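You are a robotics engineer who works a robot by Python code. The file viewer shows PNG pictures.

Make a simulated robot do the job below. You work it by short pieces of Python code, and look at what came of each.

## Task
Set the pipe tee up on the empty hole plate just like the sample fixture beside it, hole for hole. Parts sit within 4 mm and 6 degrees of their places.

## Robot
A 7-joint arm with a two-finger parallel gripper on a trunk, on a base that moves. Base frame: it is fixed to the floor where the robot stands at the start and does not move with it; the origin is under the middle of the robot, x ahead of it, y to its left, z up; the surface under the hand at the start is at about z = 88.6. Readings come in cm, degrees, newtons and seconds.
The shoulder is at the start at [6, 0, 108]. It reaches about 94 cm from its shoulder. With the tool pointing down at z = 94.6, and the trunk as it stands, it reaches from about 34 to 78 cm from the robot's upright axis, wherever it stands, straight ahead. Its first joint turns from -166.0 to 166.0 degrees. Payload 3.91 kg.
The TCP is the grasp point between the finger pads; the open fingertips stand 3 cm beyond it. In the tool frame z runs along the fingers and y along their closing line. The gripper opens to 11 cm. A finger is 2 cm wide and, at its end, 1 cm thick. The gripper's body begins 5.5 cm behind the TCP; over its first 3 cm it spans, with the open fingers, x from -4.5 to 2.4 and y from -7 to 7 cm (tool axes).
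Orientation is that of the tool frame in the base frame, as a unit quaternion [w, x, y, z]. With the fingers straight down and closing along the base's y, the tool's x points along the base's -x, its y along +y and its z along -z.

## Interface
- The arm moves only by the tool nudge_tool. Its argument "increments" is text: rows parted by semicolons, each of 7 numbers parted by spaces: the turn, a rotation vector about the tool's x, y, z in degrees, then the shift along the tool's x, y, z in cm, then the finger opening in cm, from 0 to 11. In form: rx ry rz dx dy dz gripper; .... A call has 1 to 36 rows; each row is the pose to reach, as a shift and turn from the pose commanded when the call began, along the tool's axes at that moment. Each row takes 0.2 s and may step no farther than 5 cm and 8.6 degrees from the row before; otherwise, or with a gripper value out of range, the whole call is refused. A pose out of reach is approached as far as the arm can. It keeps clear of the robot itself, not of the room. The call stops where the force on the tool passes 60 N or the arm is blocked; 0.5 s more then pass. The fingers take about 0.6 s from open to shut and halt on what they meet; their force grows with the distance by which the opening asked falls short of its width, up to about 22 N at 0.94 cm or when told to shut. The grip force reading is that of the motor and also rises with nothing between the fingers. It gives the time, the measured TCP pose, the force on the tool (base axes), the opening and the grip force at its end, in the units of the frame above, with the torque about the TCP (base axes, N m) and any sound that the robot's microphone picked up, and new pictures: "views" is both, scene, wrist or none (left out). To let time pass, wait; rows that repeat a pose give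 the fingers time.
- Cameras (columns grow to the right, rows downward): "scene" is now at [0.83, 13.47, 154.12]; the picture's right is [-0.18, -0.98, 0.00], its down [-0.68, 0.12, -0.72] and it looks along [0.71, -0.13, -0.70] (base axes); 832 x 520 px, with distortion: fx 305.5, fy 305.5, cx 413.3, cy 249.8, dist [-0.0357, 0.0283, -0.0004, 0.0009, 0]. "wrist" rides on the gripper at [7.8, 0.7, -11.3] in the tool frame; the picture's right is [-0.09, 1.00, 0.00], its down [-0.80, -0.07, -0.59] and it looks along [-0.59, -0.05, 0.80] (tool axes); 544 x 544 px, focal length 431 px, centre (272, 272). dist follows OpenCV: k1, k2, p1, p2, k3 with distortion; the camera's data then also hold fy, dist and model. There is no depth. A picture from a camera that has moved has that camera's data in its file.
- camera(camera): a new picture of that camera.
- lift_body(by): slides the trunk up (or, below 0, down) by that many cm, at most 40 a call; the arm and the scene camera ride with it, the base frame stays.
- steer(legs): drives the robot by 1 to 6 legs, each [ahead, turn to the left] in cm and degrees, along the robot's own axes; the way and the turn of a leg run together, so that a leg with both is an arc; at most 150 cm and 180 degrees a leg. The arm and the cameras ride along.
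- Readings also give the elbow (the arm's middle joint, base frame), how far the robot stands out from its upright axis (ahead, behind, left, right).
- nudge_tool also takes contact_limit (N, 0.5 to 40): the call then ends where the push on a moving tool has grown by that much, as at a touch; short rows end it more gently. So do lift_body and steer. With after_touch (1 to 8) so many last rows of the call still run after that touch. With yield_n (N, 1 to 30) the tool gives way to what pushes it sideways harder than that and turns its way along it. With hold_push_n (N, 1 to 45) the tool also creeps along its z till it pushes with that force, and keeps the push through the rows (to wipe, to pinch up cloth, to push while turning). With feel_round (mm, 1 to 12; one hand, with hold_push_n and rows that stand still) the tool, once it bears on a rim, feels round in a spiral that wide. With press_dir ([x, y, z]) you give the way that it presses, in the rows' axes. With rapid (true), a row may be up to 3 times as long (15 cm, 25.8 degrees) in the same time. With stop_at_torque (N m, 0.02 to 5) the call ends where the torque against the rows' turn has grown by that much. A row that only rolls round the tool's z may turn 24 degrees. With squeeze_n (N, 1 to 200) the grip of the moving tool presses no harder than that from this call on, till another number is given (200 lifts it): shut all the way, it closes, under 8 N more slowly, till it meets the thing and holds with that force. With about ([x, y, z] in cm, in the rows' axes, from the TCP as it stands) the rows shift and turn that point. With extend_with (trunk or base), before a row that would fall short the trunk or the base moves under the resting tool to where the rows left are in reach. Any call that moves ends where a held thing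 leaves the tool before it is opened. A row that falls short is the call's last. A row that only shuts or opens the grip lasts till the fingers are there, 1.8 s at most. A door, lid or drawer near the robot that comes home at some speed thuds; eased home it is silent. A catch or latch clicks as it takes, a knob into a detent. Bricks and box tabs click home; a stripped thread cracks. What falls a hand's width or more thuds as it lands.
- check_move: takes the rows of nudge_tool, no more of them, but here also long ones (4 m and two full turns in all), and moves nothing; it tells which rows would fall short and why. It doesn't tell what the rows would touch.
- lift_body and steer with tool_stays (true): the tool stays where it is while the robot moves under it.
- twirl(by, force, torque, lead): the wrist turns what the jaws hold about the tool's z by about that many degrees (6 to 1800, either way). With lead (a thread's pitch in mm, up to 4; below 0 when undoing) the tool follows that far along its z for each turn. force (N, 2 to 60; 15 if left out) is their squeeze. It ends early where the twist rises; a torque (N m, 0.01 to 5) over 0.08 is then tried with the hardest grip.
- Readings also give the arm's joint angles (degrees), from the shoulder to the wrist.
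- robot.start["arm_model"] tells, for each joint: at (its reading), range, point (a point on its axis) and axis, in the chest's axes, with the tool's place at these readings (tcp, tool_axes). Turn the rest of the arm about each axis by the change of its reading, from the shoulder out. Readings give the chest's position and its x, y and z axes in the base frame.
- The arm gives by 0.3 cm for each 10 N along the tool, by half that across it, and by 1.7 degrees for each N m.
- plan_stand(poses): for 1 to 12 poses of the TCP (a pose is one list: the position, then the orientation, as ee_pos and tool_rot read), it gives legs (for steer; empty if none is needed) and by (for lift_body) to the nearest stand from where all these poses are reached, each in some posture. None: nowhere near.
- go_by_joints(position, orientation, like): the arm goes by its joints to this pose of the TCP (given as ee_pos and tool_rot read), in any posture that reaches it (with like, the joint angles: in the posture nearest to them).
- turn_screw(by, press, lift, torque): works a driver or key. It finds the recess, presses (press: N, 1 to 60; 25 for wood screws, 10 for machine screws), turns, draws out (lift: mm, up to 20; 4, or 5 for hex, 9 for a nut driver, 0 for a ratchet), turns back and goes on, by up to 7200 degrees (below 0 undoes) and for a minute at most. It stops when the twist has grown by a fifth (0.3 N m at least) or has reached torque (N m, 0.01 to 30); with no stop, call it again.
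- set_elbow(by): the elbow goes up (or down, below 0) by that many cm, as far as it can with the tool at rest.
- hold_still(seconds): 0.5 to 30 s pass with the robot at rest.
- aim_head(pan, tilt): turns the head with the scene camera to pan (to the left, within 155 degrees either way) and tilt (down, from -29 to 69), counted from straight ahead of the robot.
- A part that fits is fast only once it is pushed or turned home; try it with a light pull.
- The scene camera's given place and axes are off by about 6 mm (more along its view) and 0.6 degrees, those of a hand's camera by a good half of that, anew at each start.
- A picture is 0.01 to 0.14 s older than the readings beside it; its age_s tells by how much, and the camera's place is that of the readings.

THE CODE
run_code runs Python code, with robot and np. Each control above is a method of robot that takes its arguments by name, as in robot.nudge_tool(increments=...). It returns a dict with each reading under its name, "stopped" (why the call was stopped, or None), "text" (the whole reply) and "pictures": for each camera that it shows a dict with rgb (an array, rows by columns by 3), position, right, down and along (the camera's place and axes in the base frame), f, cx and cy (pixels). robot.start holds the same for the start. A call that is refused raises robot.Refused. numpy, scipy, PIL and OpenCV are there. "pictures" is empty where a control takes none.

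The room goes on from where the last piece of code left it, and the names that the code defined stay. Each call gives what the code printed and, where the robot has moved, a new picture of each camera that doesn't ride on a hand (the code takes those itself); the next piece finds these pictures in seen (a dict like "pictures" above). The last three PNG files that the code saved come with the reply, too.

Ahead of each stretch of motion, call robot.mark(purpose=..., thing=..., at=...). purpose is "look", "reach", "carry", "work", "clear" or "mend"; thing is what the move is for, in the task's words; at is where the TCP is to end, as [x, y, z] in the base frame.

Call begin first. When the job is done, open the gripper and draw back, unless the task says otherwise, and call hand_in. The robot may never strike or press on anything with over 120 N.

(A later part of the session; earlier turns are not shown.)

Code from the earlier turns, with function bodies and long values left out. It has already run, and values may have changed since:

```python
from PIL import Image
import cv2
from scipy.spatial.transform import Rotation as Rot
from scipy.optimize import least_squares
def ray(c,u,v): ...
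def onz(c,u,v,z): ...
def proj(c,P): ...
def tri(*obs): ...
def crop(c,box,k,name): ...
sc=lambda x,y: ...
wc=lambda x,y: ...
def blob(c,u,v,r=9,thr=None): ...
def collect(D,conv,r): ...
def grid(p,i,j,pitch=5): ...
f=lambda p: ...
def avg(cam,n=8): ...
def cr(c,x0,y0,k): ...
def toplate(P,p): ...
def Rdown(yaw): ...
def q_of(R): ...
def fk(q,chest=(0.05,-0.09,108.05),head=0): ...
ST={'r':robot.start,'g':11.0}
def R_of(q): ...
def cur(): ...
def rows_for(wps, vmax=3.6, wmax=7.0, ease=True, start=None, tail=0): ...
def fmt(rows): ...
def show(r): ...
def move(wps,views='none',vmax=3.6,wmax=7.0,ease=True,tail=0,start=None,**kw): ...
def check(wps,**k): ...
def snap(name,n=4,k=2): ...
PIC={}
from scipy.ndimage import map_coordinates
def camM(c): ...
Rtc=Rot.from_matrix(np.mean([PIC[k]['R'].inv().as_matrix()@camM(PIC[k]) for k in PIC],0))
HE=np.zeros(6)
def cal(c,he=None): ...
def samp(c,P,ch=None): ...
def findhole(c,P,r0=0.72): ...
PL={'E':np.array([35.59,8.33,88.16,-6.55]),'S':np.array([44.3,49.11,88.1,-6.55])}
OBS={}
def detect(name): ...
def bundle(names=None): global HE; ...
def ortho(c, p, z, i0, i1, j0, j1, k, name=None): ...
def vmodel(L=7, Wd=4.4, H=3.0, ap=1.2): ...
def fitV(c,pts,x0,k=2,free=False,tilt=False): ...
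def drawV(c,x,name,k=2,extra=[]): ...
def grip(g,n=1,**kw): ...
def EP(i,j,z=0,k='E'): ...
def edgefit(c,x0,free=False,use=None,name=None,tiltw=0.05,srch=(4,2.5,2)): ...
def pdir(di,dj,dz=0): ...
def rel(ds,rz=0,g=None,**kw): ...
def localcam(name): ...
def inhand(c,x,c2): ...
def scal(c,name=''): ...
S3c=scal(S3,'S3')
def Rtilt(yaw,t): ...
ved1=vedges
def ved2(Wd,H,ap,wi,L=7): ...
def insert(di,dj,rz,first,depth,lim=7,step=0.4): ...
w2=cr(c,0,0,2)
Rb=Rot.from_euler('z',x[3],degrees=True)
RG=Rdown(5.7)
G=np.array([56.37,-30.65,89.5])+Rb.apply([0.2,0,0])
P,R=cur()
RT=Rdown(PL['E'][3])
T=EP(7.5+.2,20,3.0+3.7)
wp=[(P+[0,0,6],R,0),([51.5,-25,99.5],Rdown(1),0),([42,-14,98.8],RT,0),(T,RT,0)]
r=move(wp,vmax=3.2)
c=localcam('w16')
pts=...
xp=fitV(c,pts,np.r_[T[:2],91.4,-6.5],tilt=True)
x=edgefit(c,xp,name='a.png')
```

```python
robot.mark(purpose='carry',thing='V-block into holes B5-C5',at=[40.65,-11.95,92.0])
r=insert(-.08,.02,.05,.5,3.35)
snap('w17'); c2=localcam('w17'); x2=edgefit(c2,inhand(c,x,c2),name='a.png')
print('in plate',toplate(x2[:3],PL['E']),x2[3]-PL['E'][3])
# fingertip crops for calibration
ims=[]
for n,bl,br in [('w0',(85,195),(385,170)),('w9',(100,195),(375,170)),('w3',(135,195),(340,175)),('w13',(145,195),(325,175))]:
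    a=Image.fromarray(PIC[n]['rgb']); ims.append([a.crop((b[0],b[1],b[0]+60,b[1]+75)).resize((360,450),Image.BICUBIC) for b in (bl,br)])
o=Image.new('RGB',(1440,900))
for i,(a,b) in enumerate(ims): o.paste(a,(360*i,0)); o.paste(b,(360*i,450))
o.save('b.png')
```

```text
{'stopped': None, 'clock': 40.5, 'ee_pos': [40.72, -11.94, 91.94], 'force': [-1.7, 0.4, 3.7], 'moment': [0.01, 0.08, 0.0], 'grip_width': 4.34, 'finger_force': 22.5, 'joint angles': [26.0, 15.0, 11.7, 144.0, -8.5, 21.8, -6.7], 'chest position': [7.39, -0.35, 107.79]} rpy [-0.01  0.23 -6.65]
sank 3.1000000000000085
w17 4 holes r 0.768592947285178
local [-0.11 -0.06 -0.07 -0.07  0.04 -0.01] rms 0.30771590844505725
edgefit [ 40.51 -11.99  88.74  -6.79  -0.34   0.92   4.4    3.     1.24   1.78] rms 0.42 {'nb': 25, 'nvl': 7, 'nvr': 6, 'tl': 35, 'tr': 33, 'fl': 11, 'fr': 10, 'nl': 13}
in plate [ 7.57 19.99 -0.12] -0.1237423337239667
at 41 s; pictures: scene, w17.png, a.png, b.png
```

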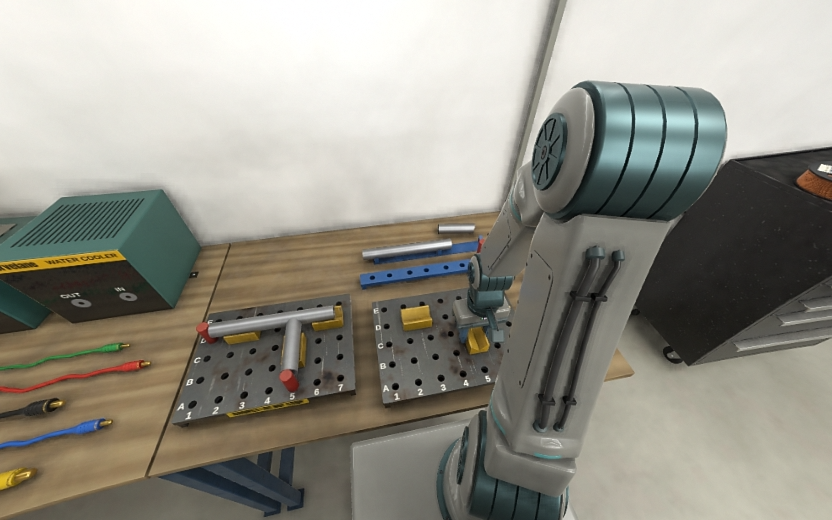

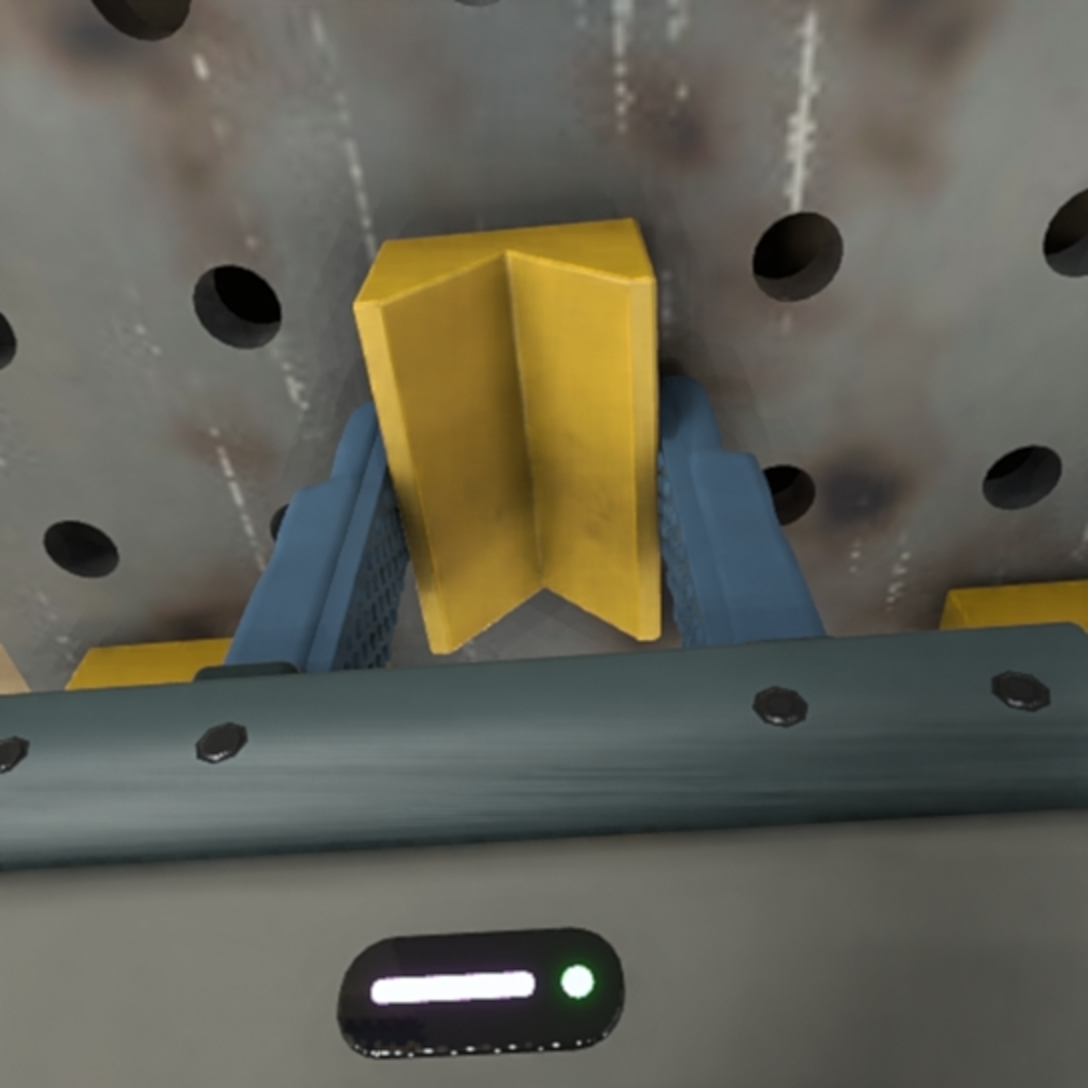

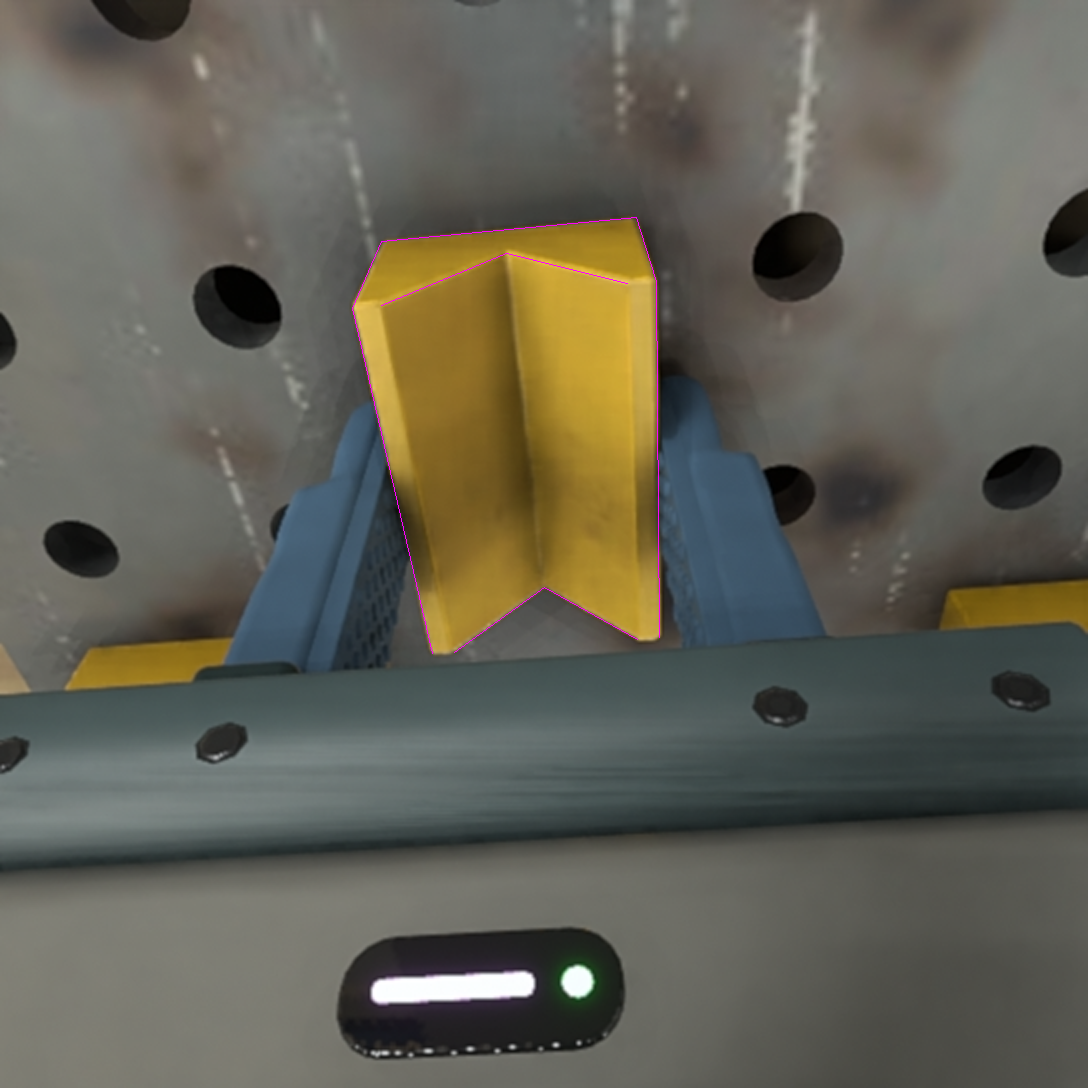

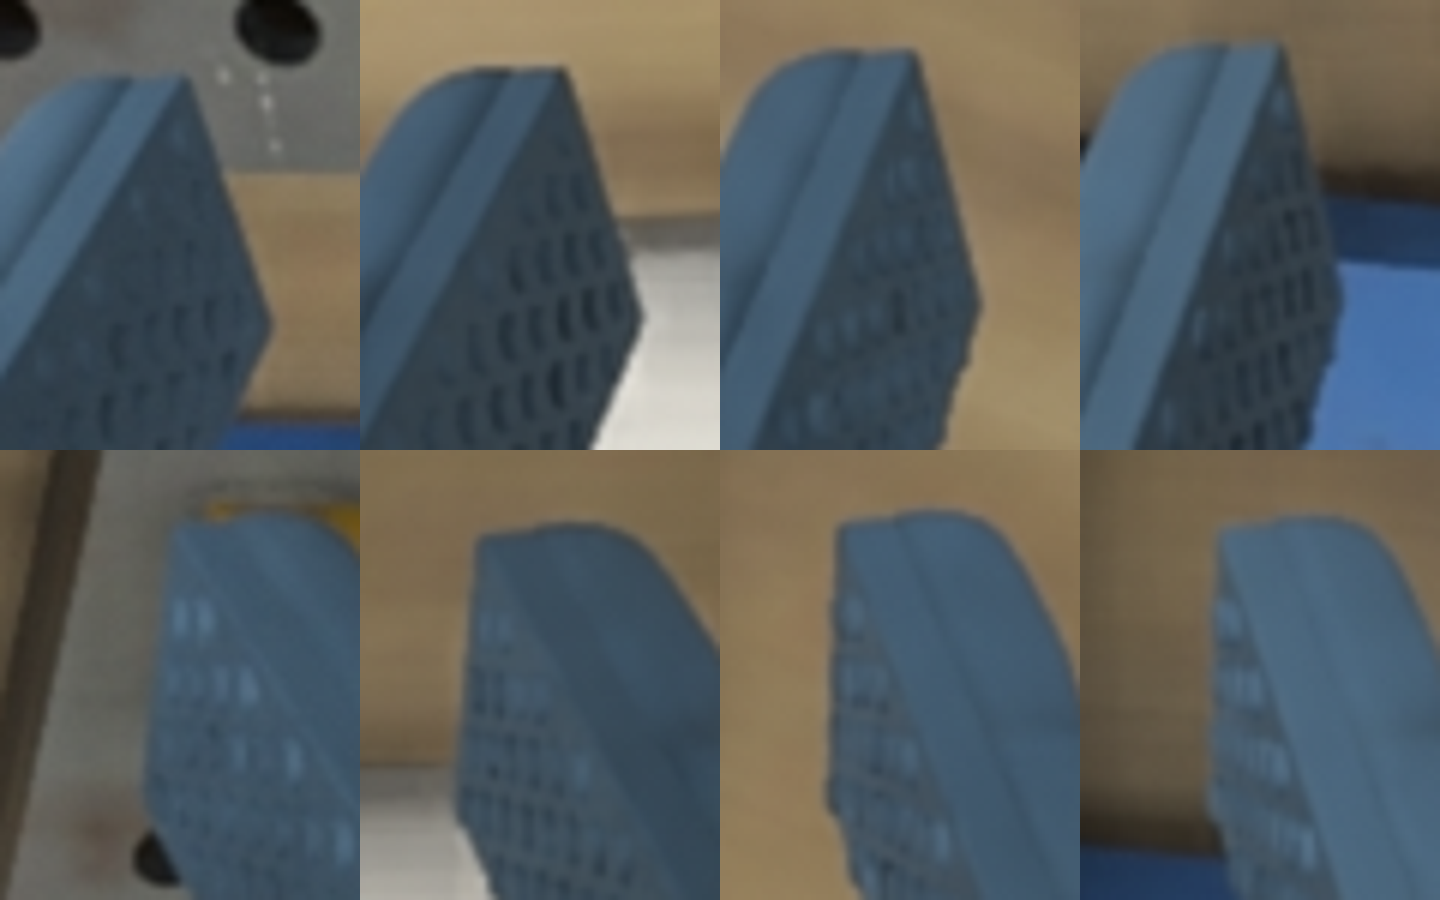

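```python
FT=[]
for i,(n,g,bl,br,L1,L2,R1,R2) in enumerate([('w0',10.99,(85,195),(385,170),(187,74),(273,325),(173,523),(143,797)),('w9',9.61,(100,195),(375,170),(566,66),(644,318),(478,537),(456,812)),('w3',7.04,(135,195),(340,175),(915,49),(983,303),(838,524),(828,800)),('w13',6.21,(145,195),(325,175),(1280,42),(1342,300),(1219,530),(1210,803))]):
    for (px,sx,sy,b,oy) in [(L1,1,-1,bl,0),(L2,-1,-1,bl,0),(R1,1,1,br,450),(R2,-1,1,br,450)]:
        FT.append((n,sx,sy*g/2,b[0]+(px[0]-360*i+.5)/6-.5,b[1]+(px[1]-oy+.5)/6-.5))
Tc=np.mean([Rot.from_matrix(camM(p)).__mul__(Rtc.inv()).inv().apply(np.array(p['position'])-p['tcp']) for p in PIC.values()],0);print(Tc)
def toolcam(he):
    d={'f':430.8,'cx':272.0,'cy':272.0,'position':Tc+he[:3]}; d['right'],d['down'],d['along']=(Rtc*Rot.from_rotvec(np.radians(he[3:]))).as_matrix().T; return d
def f(p):
    c=toolcam(np.r_[p[:3],HE[3:]])
    return np.concatenate([proj(c,[q[1]*p[3],q[2]+np.sign(q[2])*p[4],3])[0]-q[3:5] for q in FT])
s=least_squares(f,[0,0,0,1,0]);print(s.x,np.std(s.fun))
s=least_squares(lambda p:f(np.r_[p,0]),[0,0,0,1]);print(s.x,np.std(s.fun))
```

```text
[  7.83   0.68 -11.29]
[ 0.3   0.27 -0.26  0.96  0.06] 0.5217390612540206
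[ 0.2   0.26 -0.08  0.95] 0.570617281777439
at 41 s; pictures: none, as the robot has not moved
```

```python
def bundle(names=None):
    global HE
    names=names or [n for n in OBS if len(OBS[n])>=3]
    def f(x):
        he=x[:6]; pl={'E':np.r_[x[6:8],x[8],x[9]],'S':np.r_[x[10:12],x[8],x[12]]}; res=[]
        for a,n in enumerate(names):
            e=x[13+6*a:19+6*a]; c=cal(PIC[n],he+e)
            for k in 'ES':
                o=np.array([q[1:5] for q in OBS[n] if q[0]==k])
                if len(o): res+=list(((proj(c,grid(pl[k],o[:,0],o[:,1]))-o[:,2:])/0.25).ravel())
            res+=list(e/np.array([.07,.07,.07,.1,.1,.1]))
        return np.r_[res,(he-[.28,.27,-.2,0,0,0])/np.array([.07,.05,.02,.35,.35,.35])]
    x0=np.r_[HE,PL['E'],PL['S'][[0,1,3]],np.zeros(6*len(names))]
    s=least_squares(f,x0,loss='soft_l1'); x=s.x
    HE=x[:6].copy(); PL['E']=x[6:10].copy(); PL['S']=np.r_[x[10:12],x[8],x[12]]
    for a,n in enumerate(names): PIC[n]['e']=x[13+6*a:19+6*a]
    print('HE',HE,'E',PL['E'],'S',PL['S'],'rms',round(np.std(s.fun),2))
bundle()
p1=onz(*cr(S3c,420,215,10)(632,270),91.7); print(p1)
P,R=cur()
robot.mark(purpose='clear',thing='V-block in B5-C5',at=list(P+[0,0,4.5]))
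r=grip(6.0)
pre=np.r_[p1[:2]+[-.8,0],99.0]; RG=Rdown(-6.6)
wp=[(P+[0.2,0,4.5],R,6.0),([50,-17.5,100],RG,6),(pre,RG,6)]
check(wp)
robot.mark(purpose='reach',thing='stop pin behind the rack',at=list(pre))
r=move(wp)
snap('w18')
```

```text
HE [ 0.28  0.25 -0.2  -0.01  0.22  0.23] E [35.31  8.74 88.41 -6.63] S [44.05 49.5  88.41 -6.62] rms 0.36
[ 67.92 -27.61  91.7 ]
{'stopped': None, 'clock': 41.5, 'ee_pos': [40.74, -11.94, 91.95], 'force': [0.5, -0.6, 0.6], 'moment': [0.01, 0.01, -0.02], 'grip_width': 5.98, 'finger_force': 0.1, 'joint angles': [26.1, 14.9, 11.9, 144.0, -8.3, 21.9, -7.0], 'chest position': [7.42, -0.36, 107.78]} rpy [ 0.1   0.24 -6.65]
every row is in reach
{'stopped': None, 'clock': 44.4, 'ee_pos': [67.12, -27.7, 98.88], 'force': [-0.7, 0.8, 0.3], 'moment': [0.0, 0.01, 0.01], 'grip_width': 5.98, 'finger_force': 0.0, 'joint angles': [25.8, 41.4, 9.8, 79.6, -7.5, 59.3, -14.7], 'chest position': [7.43, -0.37, 107.78]} rpy [-0.1  -0.24 -6.65]
at 44 s; pictures: scene, w18.png
```

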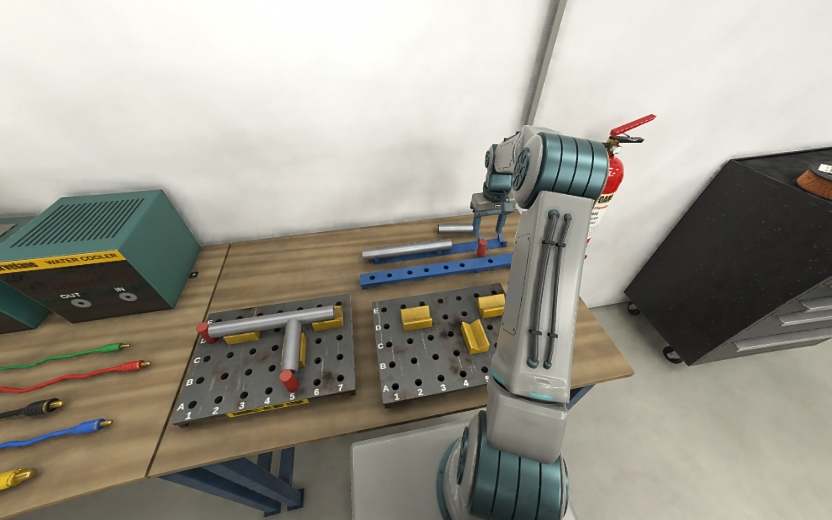

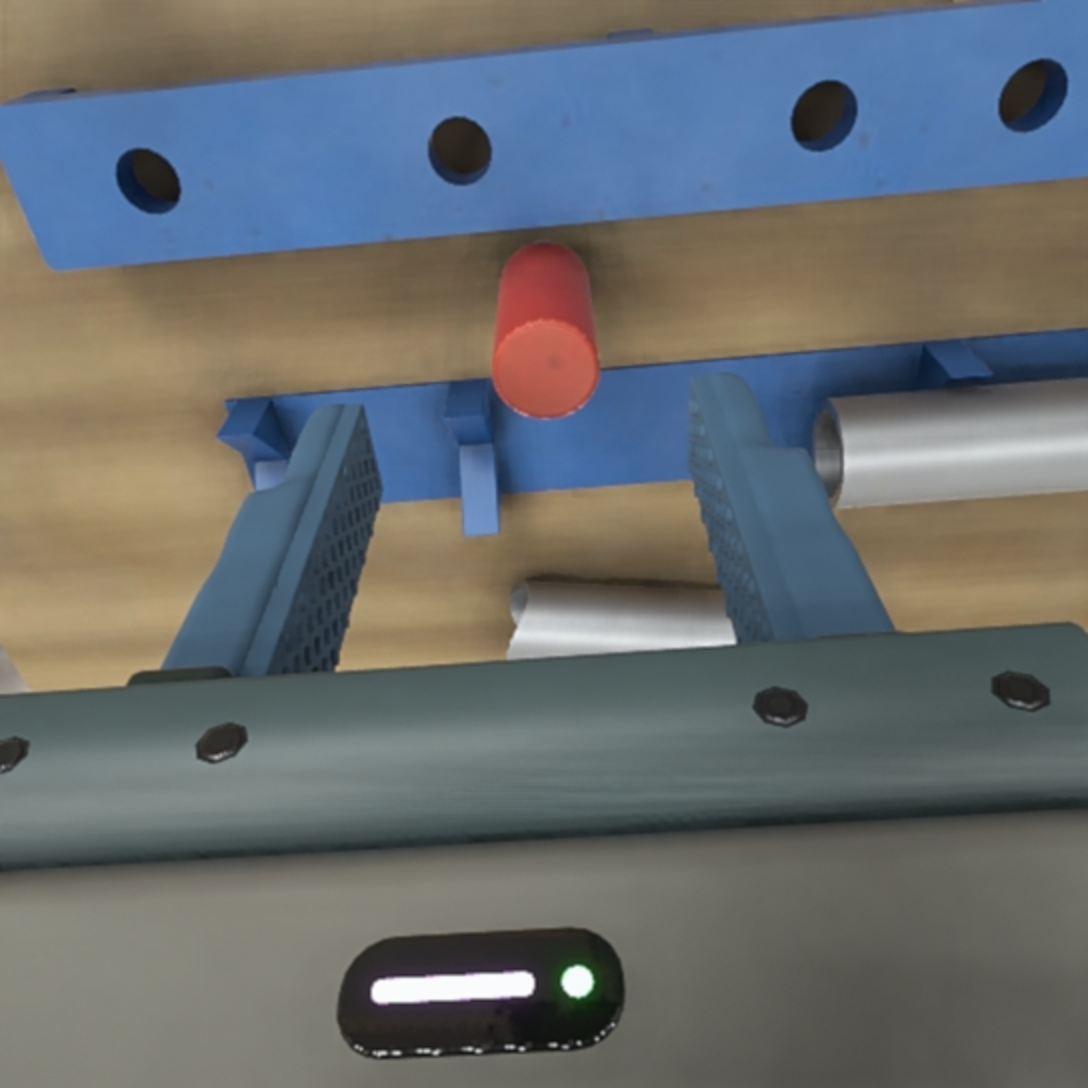

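```python
def redcontour(c,u,v,excl=None):
    im=c['rgb'].astype(np.float32); s=im[...,0]-np.maximum(im[...,1],im[...,2])*1.45
    m=(s>4).astype(np.uint8); m=cv2.morphologyEx(m,cv2.MORPH_CLOSE,np.ones((5,5),np.uint8)); n,lab=cv2.connectedComponents(m); m=(lab==lab[int(v),int(u)]).astype(np.uint8)
    ct=max(cv2.findContours(m,cv2.RETR_EXTERNAL,cv2.CHAIN_APPROX_NONE)[0],key=len)[:,0,:].astype(float)
    lum=cv2.GaussianBlur(im,(0,0),.5); out=[]
    for i in range(0,len(ct),2):
        t=ct[(i+4)%len(ct)]-ct[i-4]; t/=np.linalg.norm(t)+1e-9; nr=np.array([-t[1],t[0]])
        if min(ct[i])<4 or max(ct[i])>539: continue
        ss=np.arange(-2.5,2.51,.1); Q=ct[i]+ss[:,None]*nr
        V=np.stack([map_coordinates(lum[...,ch],[Q[:,1],Q[:,0]],order=3,prefilter=False,mode='nearest') for ch in range(3)],1)
        g=np.linalg.norm(np.gradient(V,axis=0),axis=1); j=g.argmax()
        if 1<j<len(ss)-2 and (excl is None or not excl(Q[j])): out.append(Q[j])
    return np.array(out)
TH=np.linspace(0,2*np.pi,90,endpoint=False)
def pinhull(c,top,r,H,tilt=(0,0)):
    R=Rot.from_euler('xy',tilt,degrees=True); ring=np.stack([r*np.cos(TH),r*np.sin(TH),0*TH],1)
    uv=proj(c,R.apply(np.vstack([ring,ring-[0,0,H]]))+top)
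    from scipy.spatial import ConvexHull
    return ConvexHull(uv)
def hullres(h,Q): return (Q@h.equations[:,:2].T+h.equations[:,2]).max(1)
cs=cal(PIC['w1'],HE+PIC['w1']['e']); Qs=redcontour(cs,322,44)
s=least_squares(lambda p:hullres(pinhull(cs,np.r_[p[:2],PL['S'][2]+p[3]],p[2],p[3]),Qs),np.r_[EP(0,20,0,'S')[:2],1.2,5.2],loss='soft_l1',f_scale=.3); print('sample pin',toplate(np.r_[s.x[:2],0],PL['S']),s.x[2:],np.std(s.fun))
c13,c14=cal(PIC['w13']),cal(PIC['w14']); Q13,Q14=redcontour(c13,108,173),redcontour(c14,50,190)
s=least_squares(lambda p:np.r_[hullres(pinhull(c13,p[:3],p[3],p[4]),Q13),hullres(pinhull(c14,p[:3],p[3],p[4]),Q14)],[55,-37.5,91.6,1.2,5.2],loss='soft_l1',f_scale=.3); print('pin2',s.x,np.std(s.fun)); PIN2=s.x[:3].copy()
c=cal(PIC['w18']); Q=redcontour(c,272,184)
s1=least_squares(lambda p:hullres(pinhull(c,p[:3],1.2,s.x[4]),Q),[67.9,-27.6,91.6],loss='soft_l1',f_scale=.3); print('pin1',s1.x,np.std(s1.fun))
print(tri(cr(c,0,0,2)(545.5,369),cr(S3c,420,215,10)(632,270)))
crop(c,(230,270,400,340),8,'a.png')
```

```text
sample pin [  0.01  19.99 -88.41] [1.25 5.34] 0.7874714774133976
pin2 [ 54.64 -37.23  92.18   1.22   5.34] 0.6580191426033513
pin1 [ 67.49 -27.26  92.69] 0.47912099810438497
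(array([ 67.66, -27.34,  92.06]), [0.08, 0.08])
at 44 s; pictures: a.png
```

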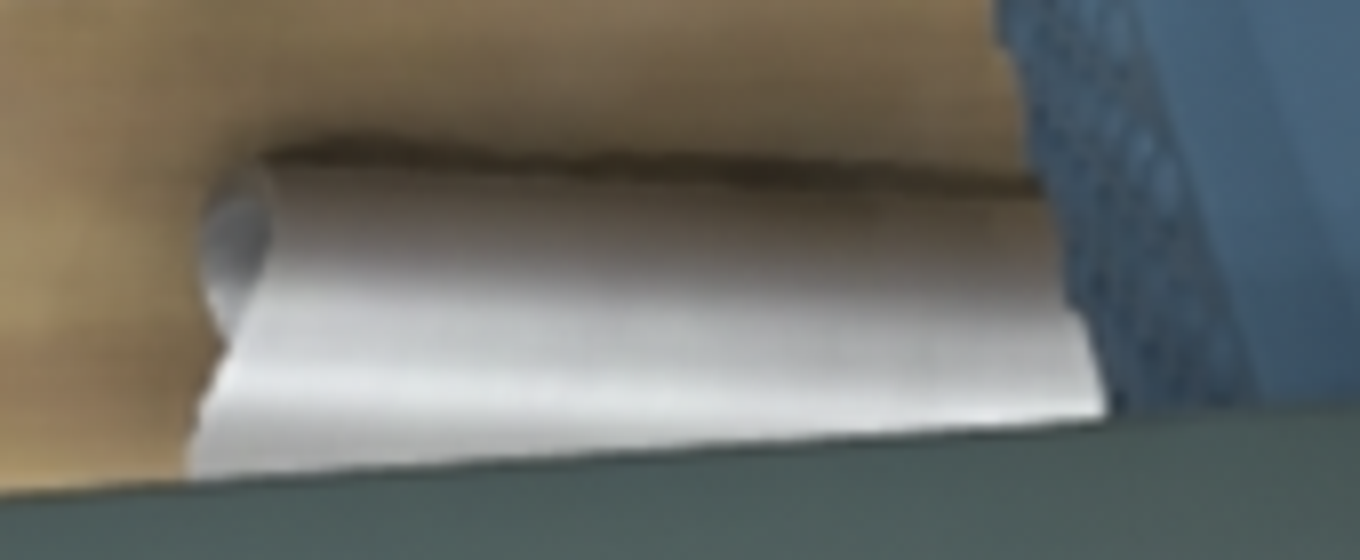

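```python
G=np.array([67.65,-27.3,92.05]); RG=Rdown(-6.6)
robot.mark(purpose='reach',thing='stop pin behind the rack',at=list(G))
r=move([(G+[0,0,3.8],RG,5.0),(G,RG,4.4)],vmax=1.8)
snap('w19'); c=cal(PIC['w19']); Q=redcontour(c,265,220)
s1=least_squares(lambda p:hullres(pinhull(c,np.r_[p[:2],92.1],1.23,5.34),Q),[67.6,-27.3],loss='soft_l1',f_scale=.3); print('pin1',s1.x,np.std(s1.fun),c['Rt'].inv().apply(np.r_[s1.x,92.1]-c['tcp']))
```

```text
{'stopped': None, 'clock': 46.4, 'ee_pos': [67.68, -27.23, 92.1], 'force': [-0.5, -0.6, 0.3], 'moment': [0.01, 0.01, 0.01], 'grip_width': 4.38, 'finger_force': 0.1, 'joint angles': [24.6, 47.1, 8.9, 81.2, -8.2, 52.1, -13.5], 'chest position': [7.43, -0.37, 107.78]} rpy [ 0.01 -0.11 -6.65]
pin1 [ 67.63 -27.39] 0.40172168670014946 [ 0.03 -0.17 -0.  ]
at 46 s; pictures: scene, w19.png
```

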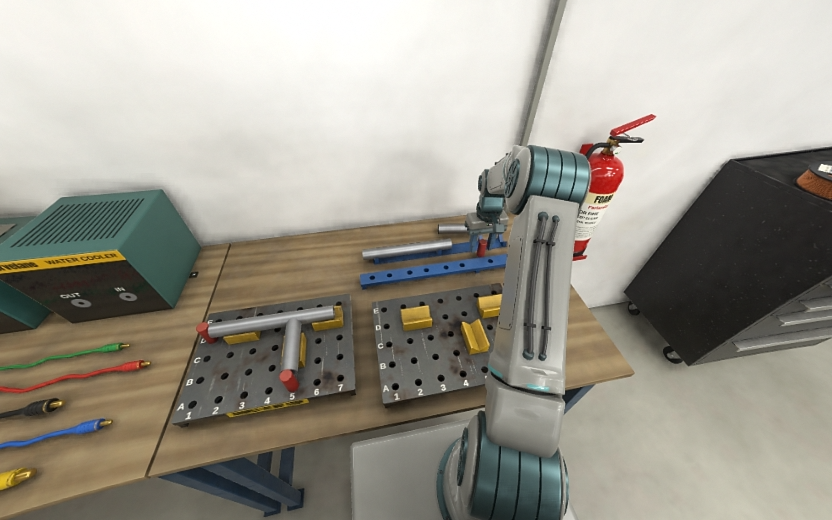

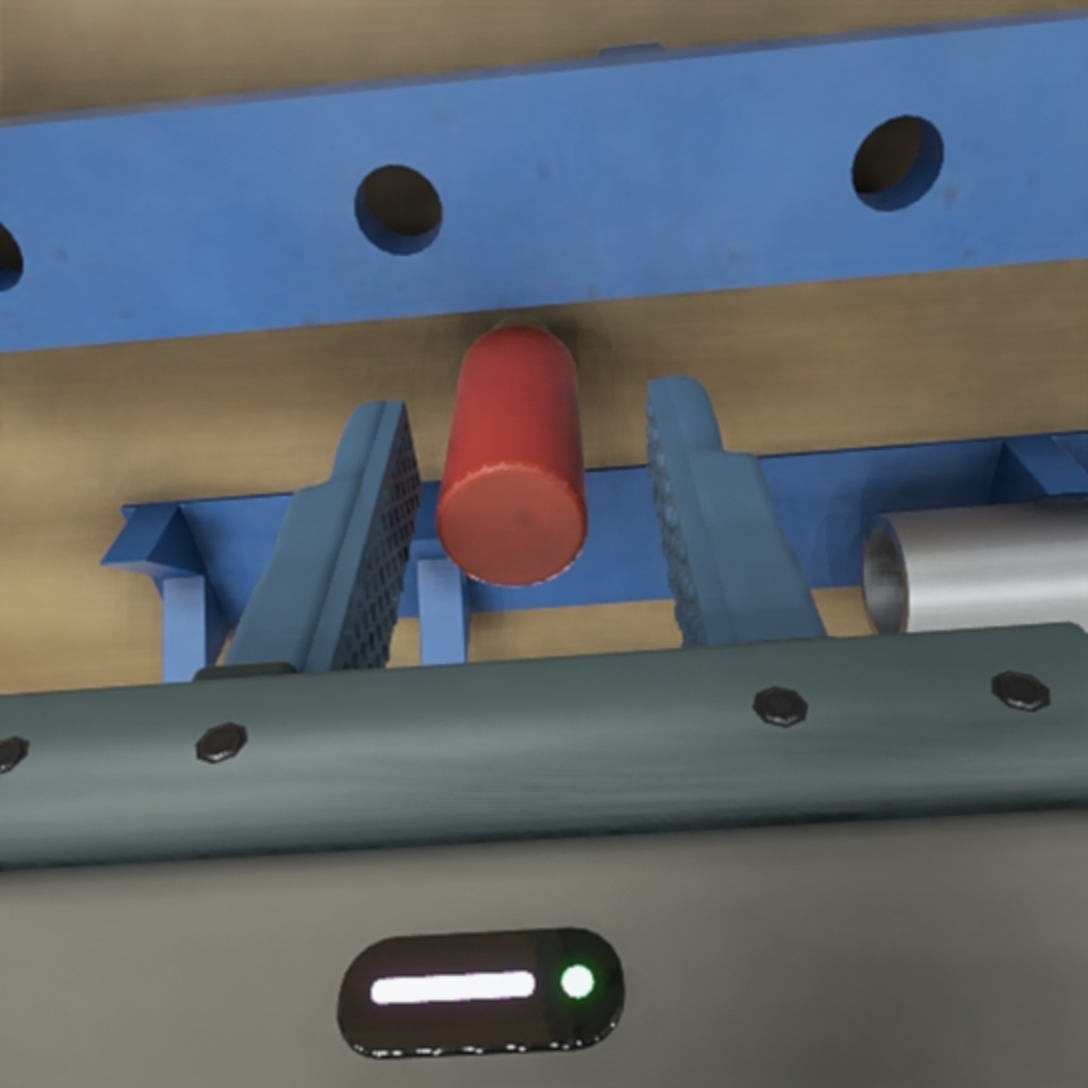

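```python
r=robot.nudge_tool(increments='0 0 0 0 -0.15 0 3.4; 0 0 0 0 -0.15 0 0',views='none'); ST['r']=r; ST['g']=0; show(r)
snap('w20')
if 2.1<r['grip_width']<2.7:
    P,R=cur(); RT=Rdown(PL['E'][3]); T=EP(15,0,9.1)
    wp=[(P+[0,0,6],R,0),([64.5,-20,101.5],RT,0),([52,3.5,101.2],RT,0),(T,RT,0)]
    check(wp)
    robot.mark(purpose='carry',thing='stop pin to hole D1',at=list(T))
    r=move(wp)
    snap('w21')
```

```text
{'stopped': None, 'clock': 47.1, 'ee_pos': [67.63, -27.25, 91.99], 'force': [0.8, 0.7, -0.4], 'moment': [0.08, -0.02, 0.02], 'grip_width': 2.46, 'finger_force': 22.6, 'joint angles': [24.9, 47.1, 9.0, 81.0, -8.2, 52.3, -13.8], 'chest position': [7.44, -0.37, 107.78]} rpy [ 0.01 -0.11 -6.65]
every row is in reach
{'stopped': None, 'clock': 50.7, 'ee_pos': [49.96, 6.81, 97.69], 'force': [0.7, 0.3, -1.3], 'moment': [0.01, 0.0, -0.01], 'grip_width': 2.46, 'finger_force': 21.8, 'joint angles': [-2.2, 15.3, 18.5, 127.9, -7.7, 37.9, 26.2], 'chest position': [7.43, -0.36, 107.82]} rpy [ 0.1   0.24 -6.54]
at 51 s; pictures: scene, w20.png, w21.png
```

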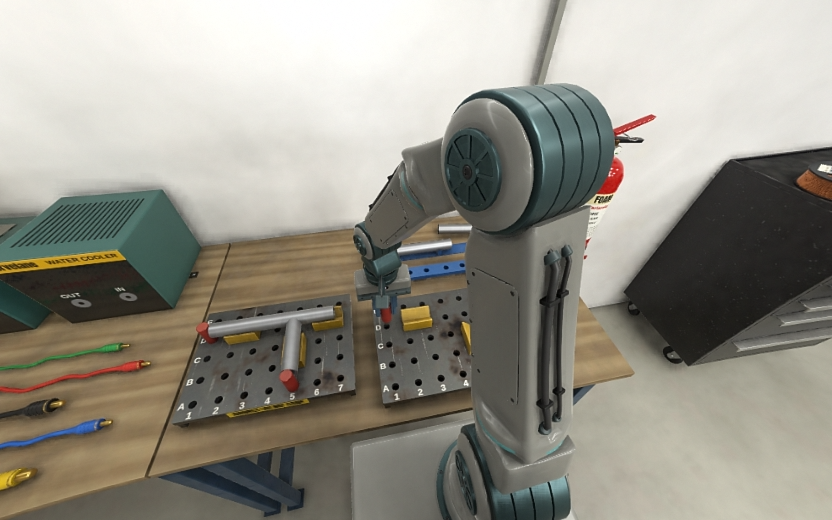

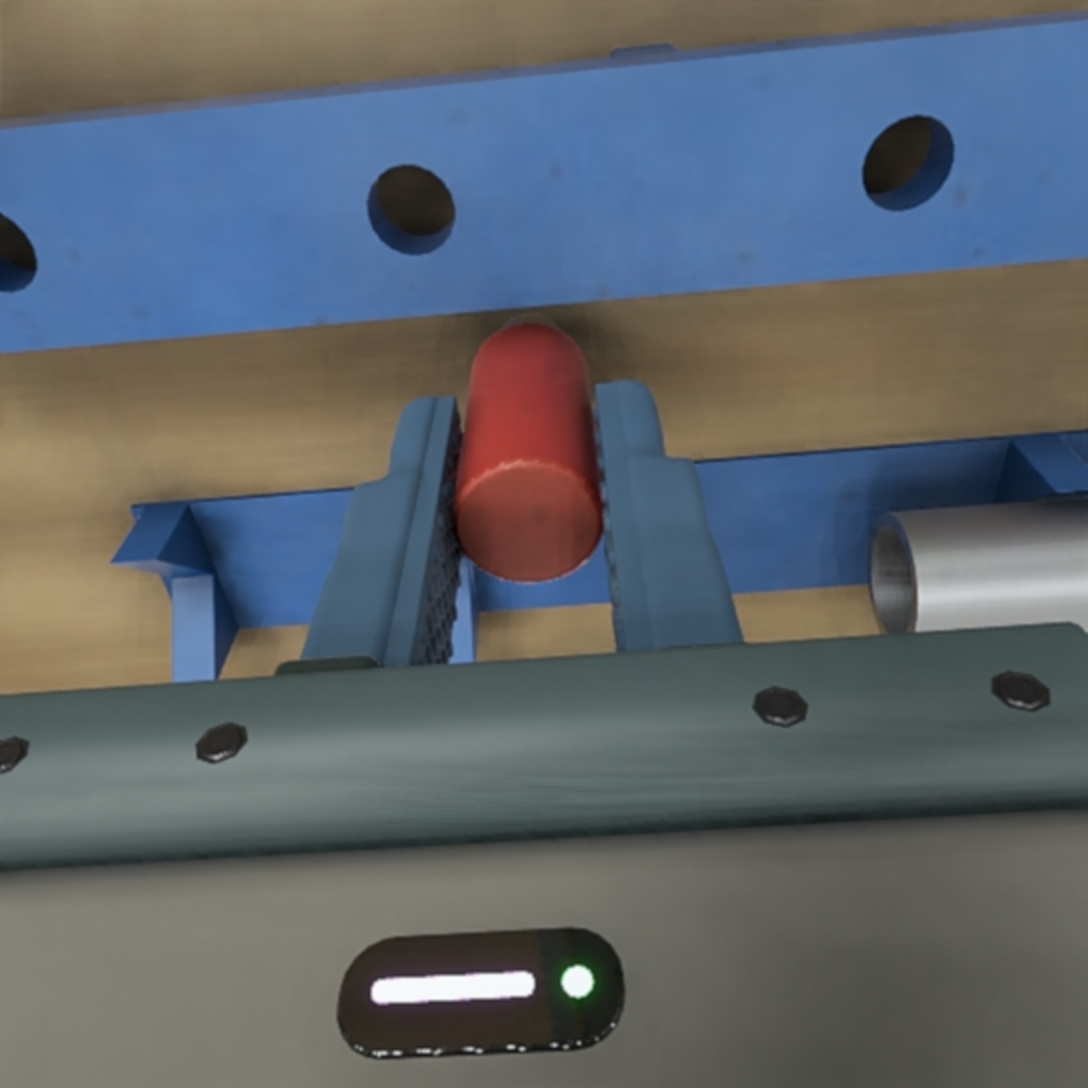

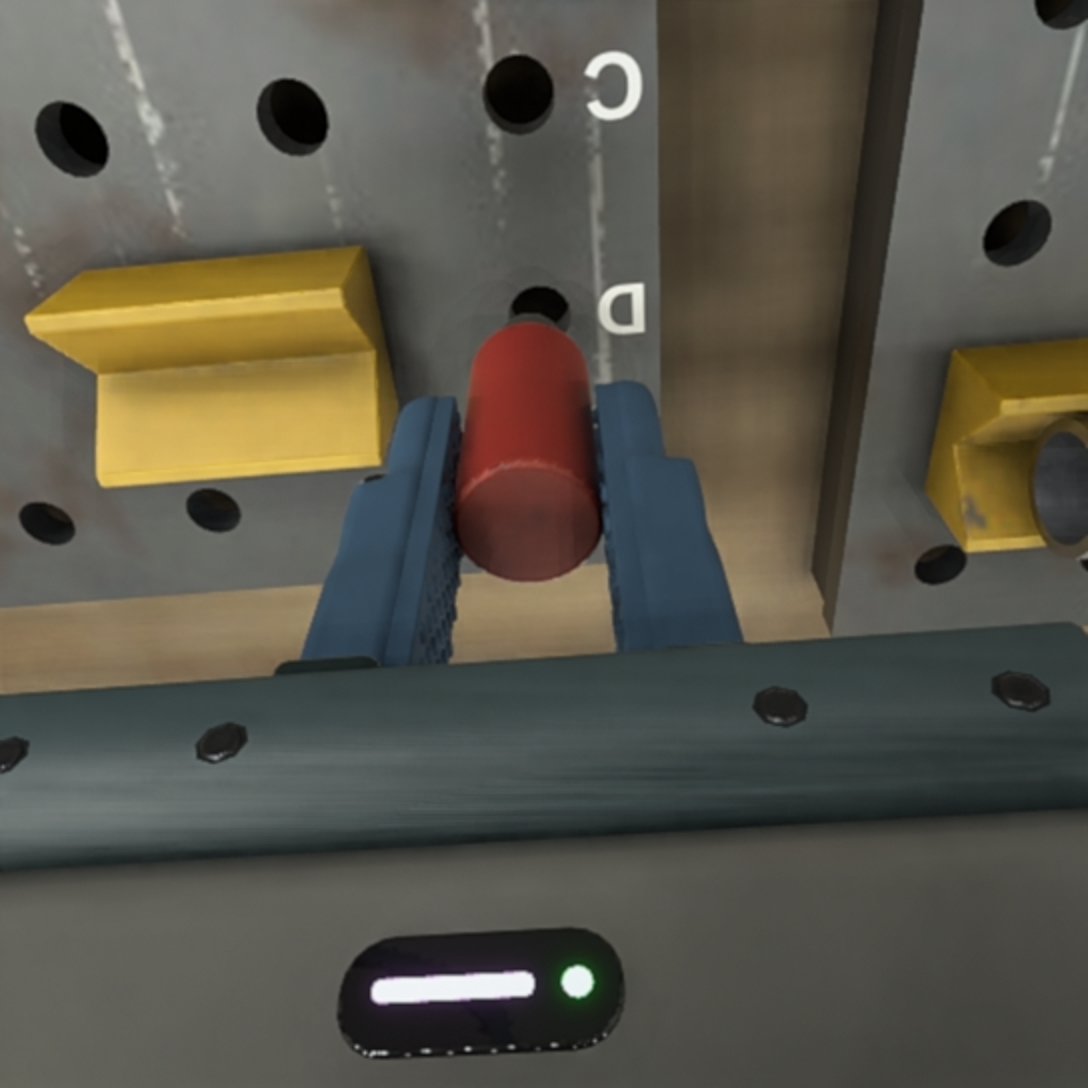

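```python
detect('w21'); bundle(); c=localcam('w21')
Q=redcontour(c,265,220)
def fitpin(c,Q,top0,r=1.25,H=5.4,zs=10):
    s=least_squares(lambda p:np.r_[hullres(pinhull(c,p[:3],p[3],p[4]),Q),(p[2]-top0[2])/zs,(p[3]-r)/.01,(p[4]-H)/.1],np.r_[top0,r,H],loss='soft_l1',f_scale=.3)
    print('pin',toplate(s.x[:3],PL['E']),s.x[3:],'rms',round(np.std(s.fun),2),'tool',c['Rt'].inv().apply(s.x[:3]-c['tcp'])); return s.x
fitpin(c,Q,c['tcp']); fitpin(c,Q,c['tcp'],zs=.002)
c20=cal(PIC['w20']); _=fitpin(c20,redcontour(c20,265,220),c20['tcp'])
crop(c,(225,125,315,305),6,'a.png')
```

```text
w21 7 holes r 0.7688741534548452
HE [ 0.29  0.25 -0.2  -0.02  0.21  0.23] E [35.31  8.74 88.42 -6.64] S [44.07 49.5  88.42 -6.62] rms 0.36
w21 7 holes r 0.7687657580206545
local [ 0.03 -0.01  0.02  0.02  0.01 -0.  ] rms 0.1298283344224481
pin [14.9   0.21  9.21] [1.25 5.5 ] rms 0.9 tool [-0.13  0.02  0.07]
pin [14.86  0.2   9.27] [1.24 5.46] rms 0.9 tool [-0.09  0.02 -0.  ]
pin [36.27 32.14  3.62] [1.25 5.39] rms 0.61 tool [-0.01 -0.13 -0.05]
at 51 s; pictures: a.png
```

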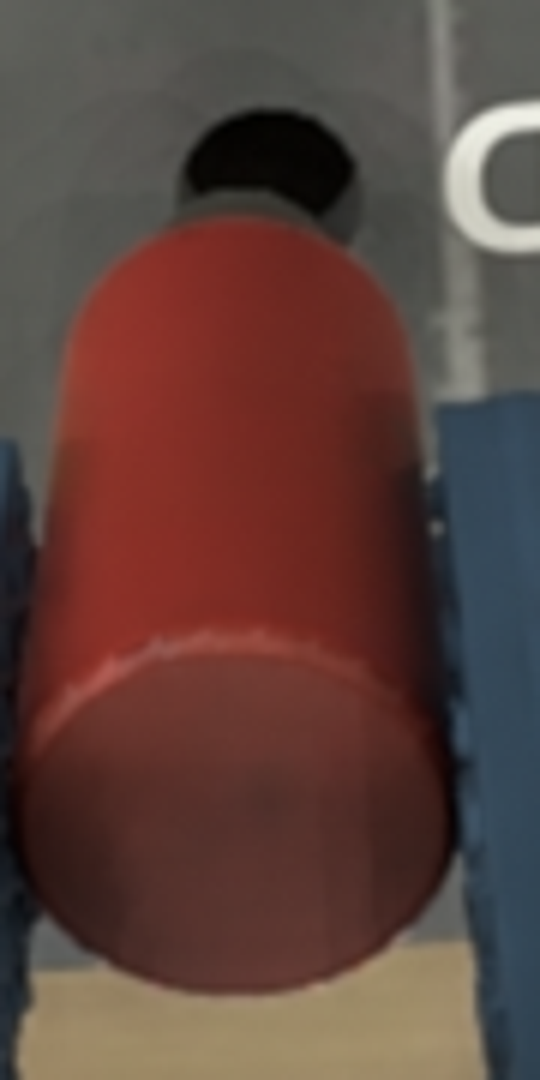

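```python
robot.mark(purpose='carry',thing='stop pin into hole D1',at=[50.1,7.0,93.8])
r=insert(.14,-.21,0,.6,4.15,step=.45)
snap('w22'); c=localcam('w22'); _=fitpin(c,redcontour(c,265,220),c['tcp'])
```

```text
{'stopped': "stopped in row 10: the force on the tool changed by as much as was asked; the commanded pose now lies on the row's line, as far along as the tool got", 'clock': 53.4, 'ee_pos': [50.21, 7.02, 93.87], 'force': [-0.5, 0.7, -3.6], 'moment': [0.0, -0.03, -0.04], 'grip_width': 2.46, 'finger_force': 22.4, 'joint angles': [-4.3, 20.5, 16.6, 128.9, -10.8, 32.0, 29.1], 'chest position': [7.44, -0.36, 107.81]} rpy [ 0.1   0.24 -6.54]
sank 3.819999999999993
w22 2 holes r 0.7696147442924631
local [-0.04  0.06 -0.04 -0.01 -0.01  0.04] rms 0.23649380194938577
pin [15.09  0.01  5.4 ] [1.25 5.42] rms 0.91 tool [-0.09 -0.02  0.05]
at 53 s; pictures: scene, w22.png
```

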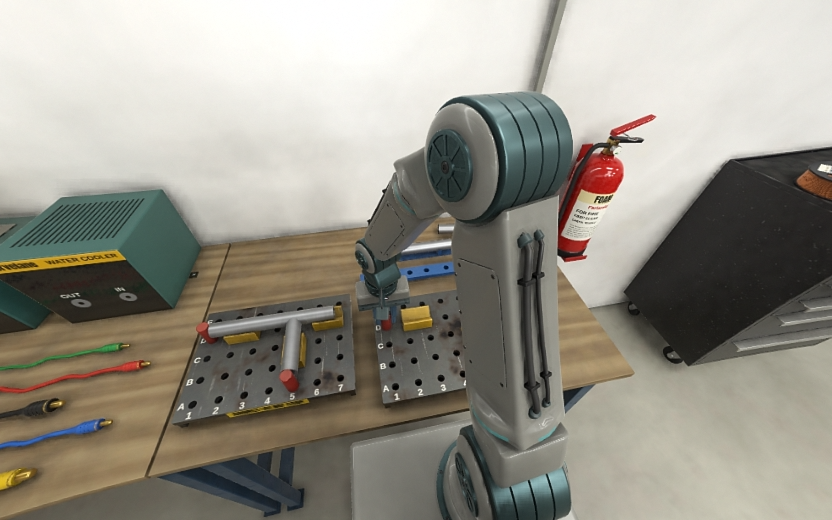

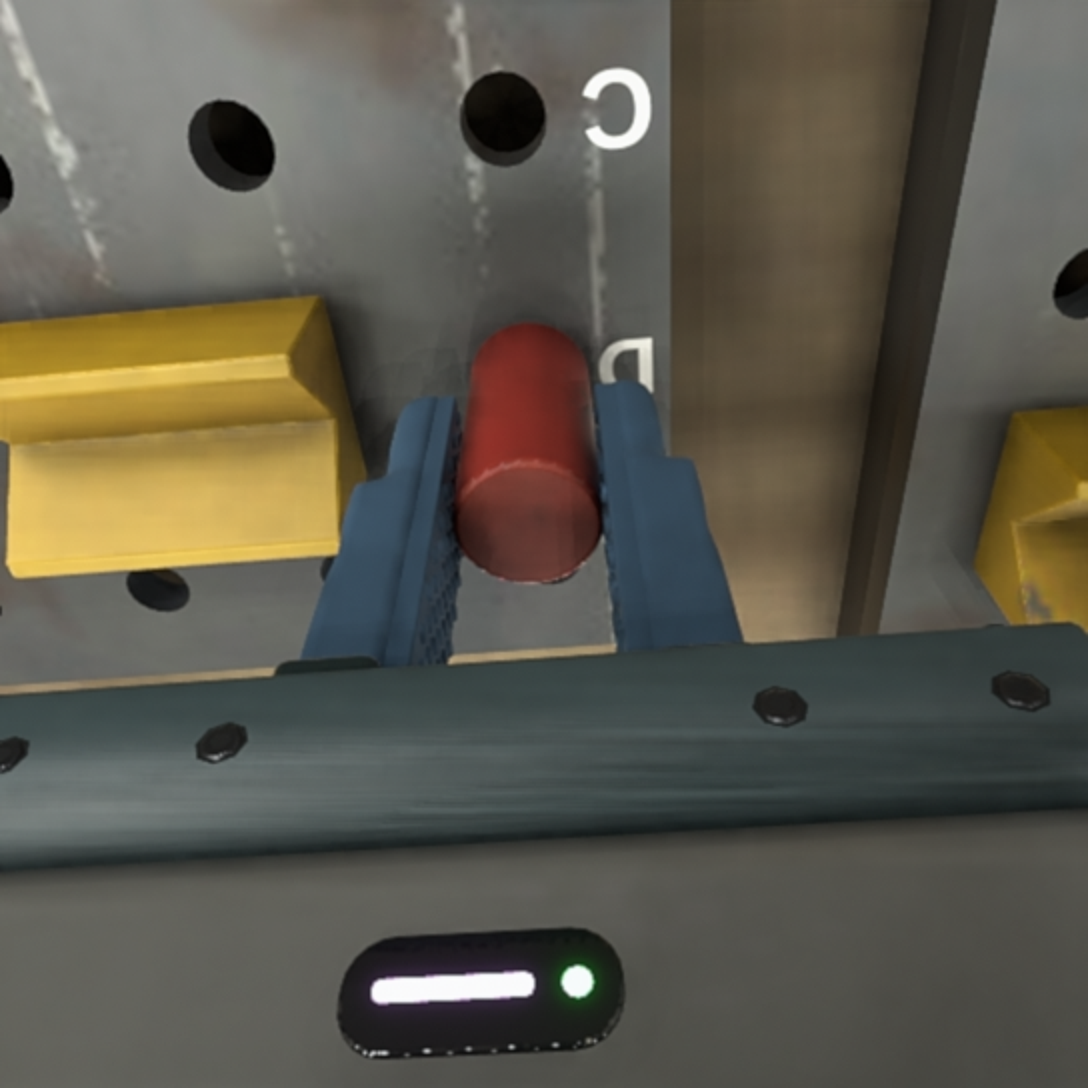

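```python
def linedist(c,uv,A,d):
    o,v=ray(c,*uv); n=np.cross(v,d); return abs((o-A)@n)/np.linalg.norm(n)
def circres(c,uv,C,d,r):
    # pixel distance from uv to the projected circle
    e1=np.cross(d,[0,0,1]);e1/=np.linalg.norm(e1);e2=np.cross(d,e1); t=np.linspace(0,2*np.pi,720)
    q=proj(c,C+r*(np.outer(np.cos(t),e1)+np.outer(np.sin(t),e2))); return np.linalg.norm(q-uv,axis=1).min()
def dirv(yaw,pitch=0): a,b=np.radians([yaw,pitch]); return np.array([np.cos(a)*np.cos(b),np.sin(a)*np.cos(b),np.sin(b)])
def drawcyl(c,A,B,r,im,k):
    d=(B-A)/np.linalg.norm(B-A); e1=np.cross(d,[0,0,1]);e1/=np.linalg.norm(e1);e2=np.cross(d,e1); t=np.linspace(0,2*np.pi,60)
    pts=[C+r*(np.outer(np.cos(t),e1)+np.outer(np.sin(t),e2)) for C in (A,B)]
    w=c['position']-A; w=w-d*(w@d); D=np.linalg.norm(w); w/=D; u=np.cross(d,w); ca=r/D
    for s in(1,-1): pts.append(A+np.outer(np.linspace(0,1,70),B-A)+r*(w*ca+s*u*np.sqrt(1-ca*ca)))
    for P in np.vstack(pts):
        if (P-c['position'])@c['along']>1:
            q=(proj(c,P)[0]+.5)*k-.5
            if abs(q).max()<9999: cv2.circle(im,(int(round(q[0])),int(round(q[1]))),1,(255,0,255),-1)
def over(c,cyls,name,k=2,box=None):
    im=cv2.resize(c['rgb'],None,fx=k,fy=k,interpolation=cv2.INTER_CUBIC)
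    for A,B,r in cyls: drawcyl(c,A,B,r,im,k)
    o=Image.fromarray(im); o=o.crop([int(b*k) for b in box]) if box else o
    if name: o.save(name)
    return o
cw={n:cal(PIC[n],HE+PIC[n].get('e',np.zeros(6))) for n in PIC}
h=lambda p:(np.array(p)+.5)/2-.5
sil=[('w2',(470,140)),('w2',(690,167)),('w2',(830,185)),('w2',(970,203)),('w2',(640,273)),('w2',(900,301)),('w2',(1080,320)),('w1',(350,507)),('w1',(560,545)),('w1',(760,583)),('w1',(480,441)),('w1',(690,485))]
def f(p):
    A=EP(p[0],0,p[1],'S'); d=pdir(0,1); return [linedist(cw[n],h(q),A,d)-p[2] for n,q in sil]
s=least_squares(f,[15,3.6,1.67]); print(s.x,s.fun)
A,B=EP(15,1.3,3.65,'S'),EP(15,29.3,3.65,'S')
ims=[over(cw['w1'],[(A,B,1.67)],None,6,(440,240,540,330)),over(cw['w2'],[(A,B,1.67)],None,6,(190,50,290,140)),over(cw['w21'],[(A,B,1.67)],None,6,(444,195,544,285))]
o=Image.new('RGB',(1800,540))
for i,a in enumerate(ims): o.paste(a,(600*i,0))
o.save('a.png')
crop(PIC['w18'],(380,170,544,270),8,'b.png')
S6=scal(avg('scene',8)); crop(S6,(350,220,490,290),10,'c.png')
```

```text
[14.95  3.62  1.65] [-0.05 -0.02 -0.02 -0.02  0.04 -0.04 -0.12  0.09  0.02  0.01  0.08  0.04]
 42 [-0.45  0.02  0.44 -0.15  0.37  0.19] 0.4054718607303206
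at 53 s; pictures: a.png, b.png, c.png
```

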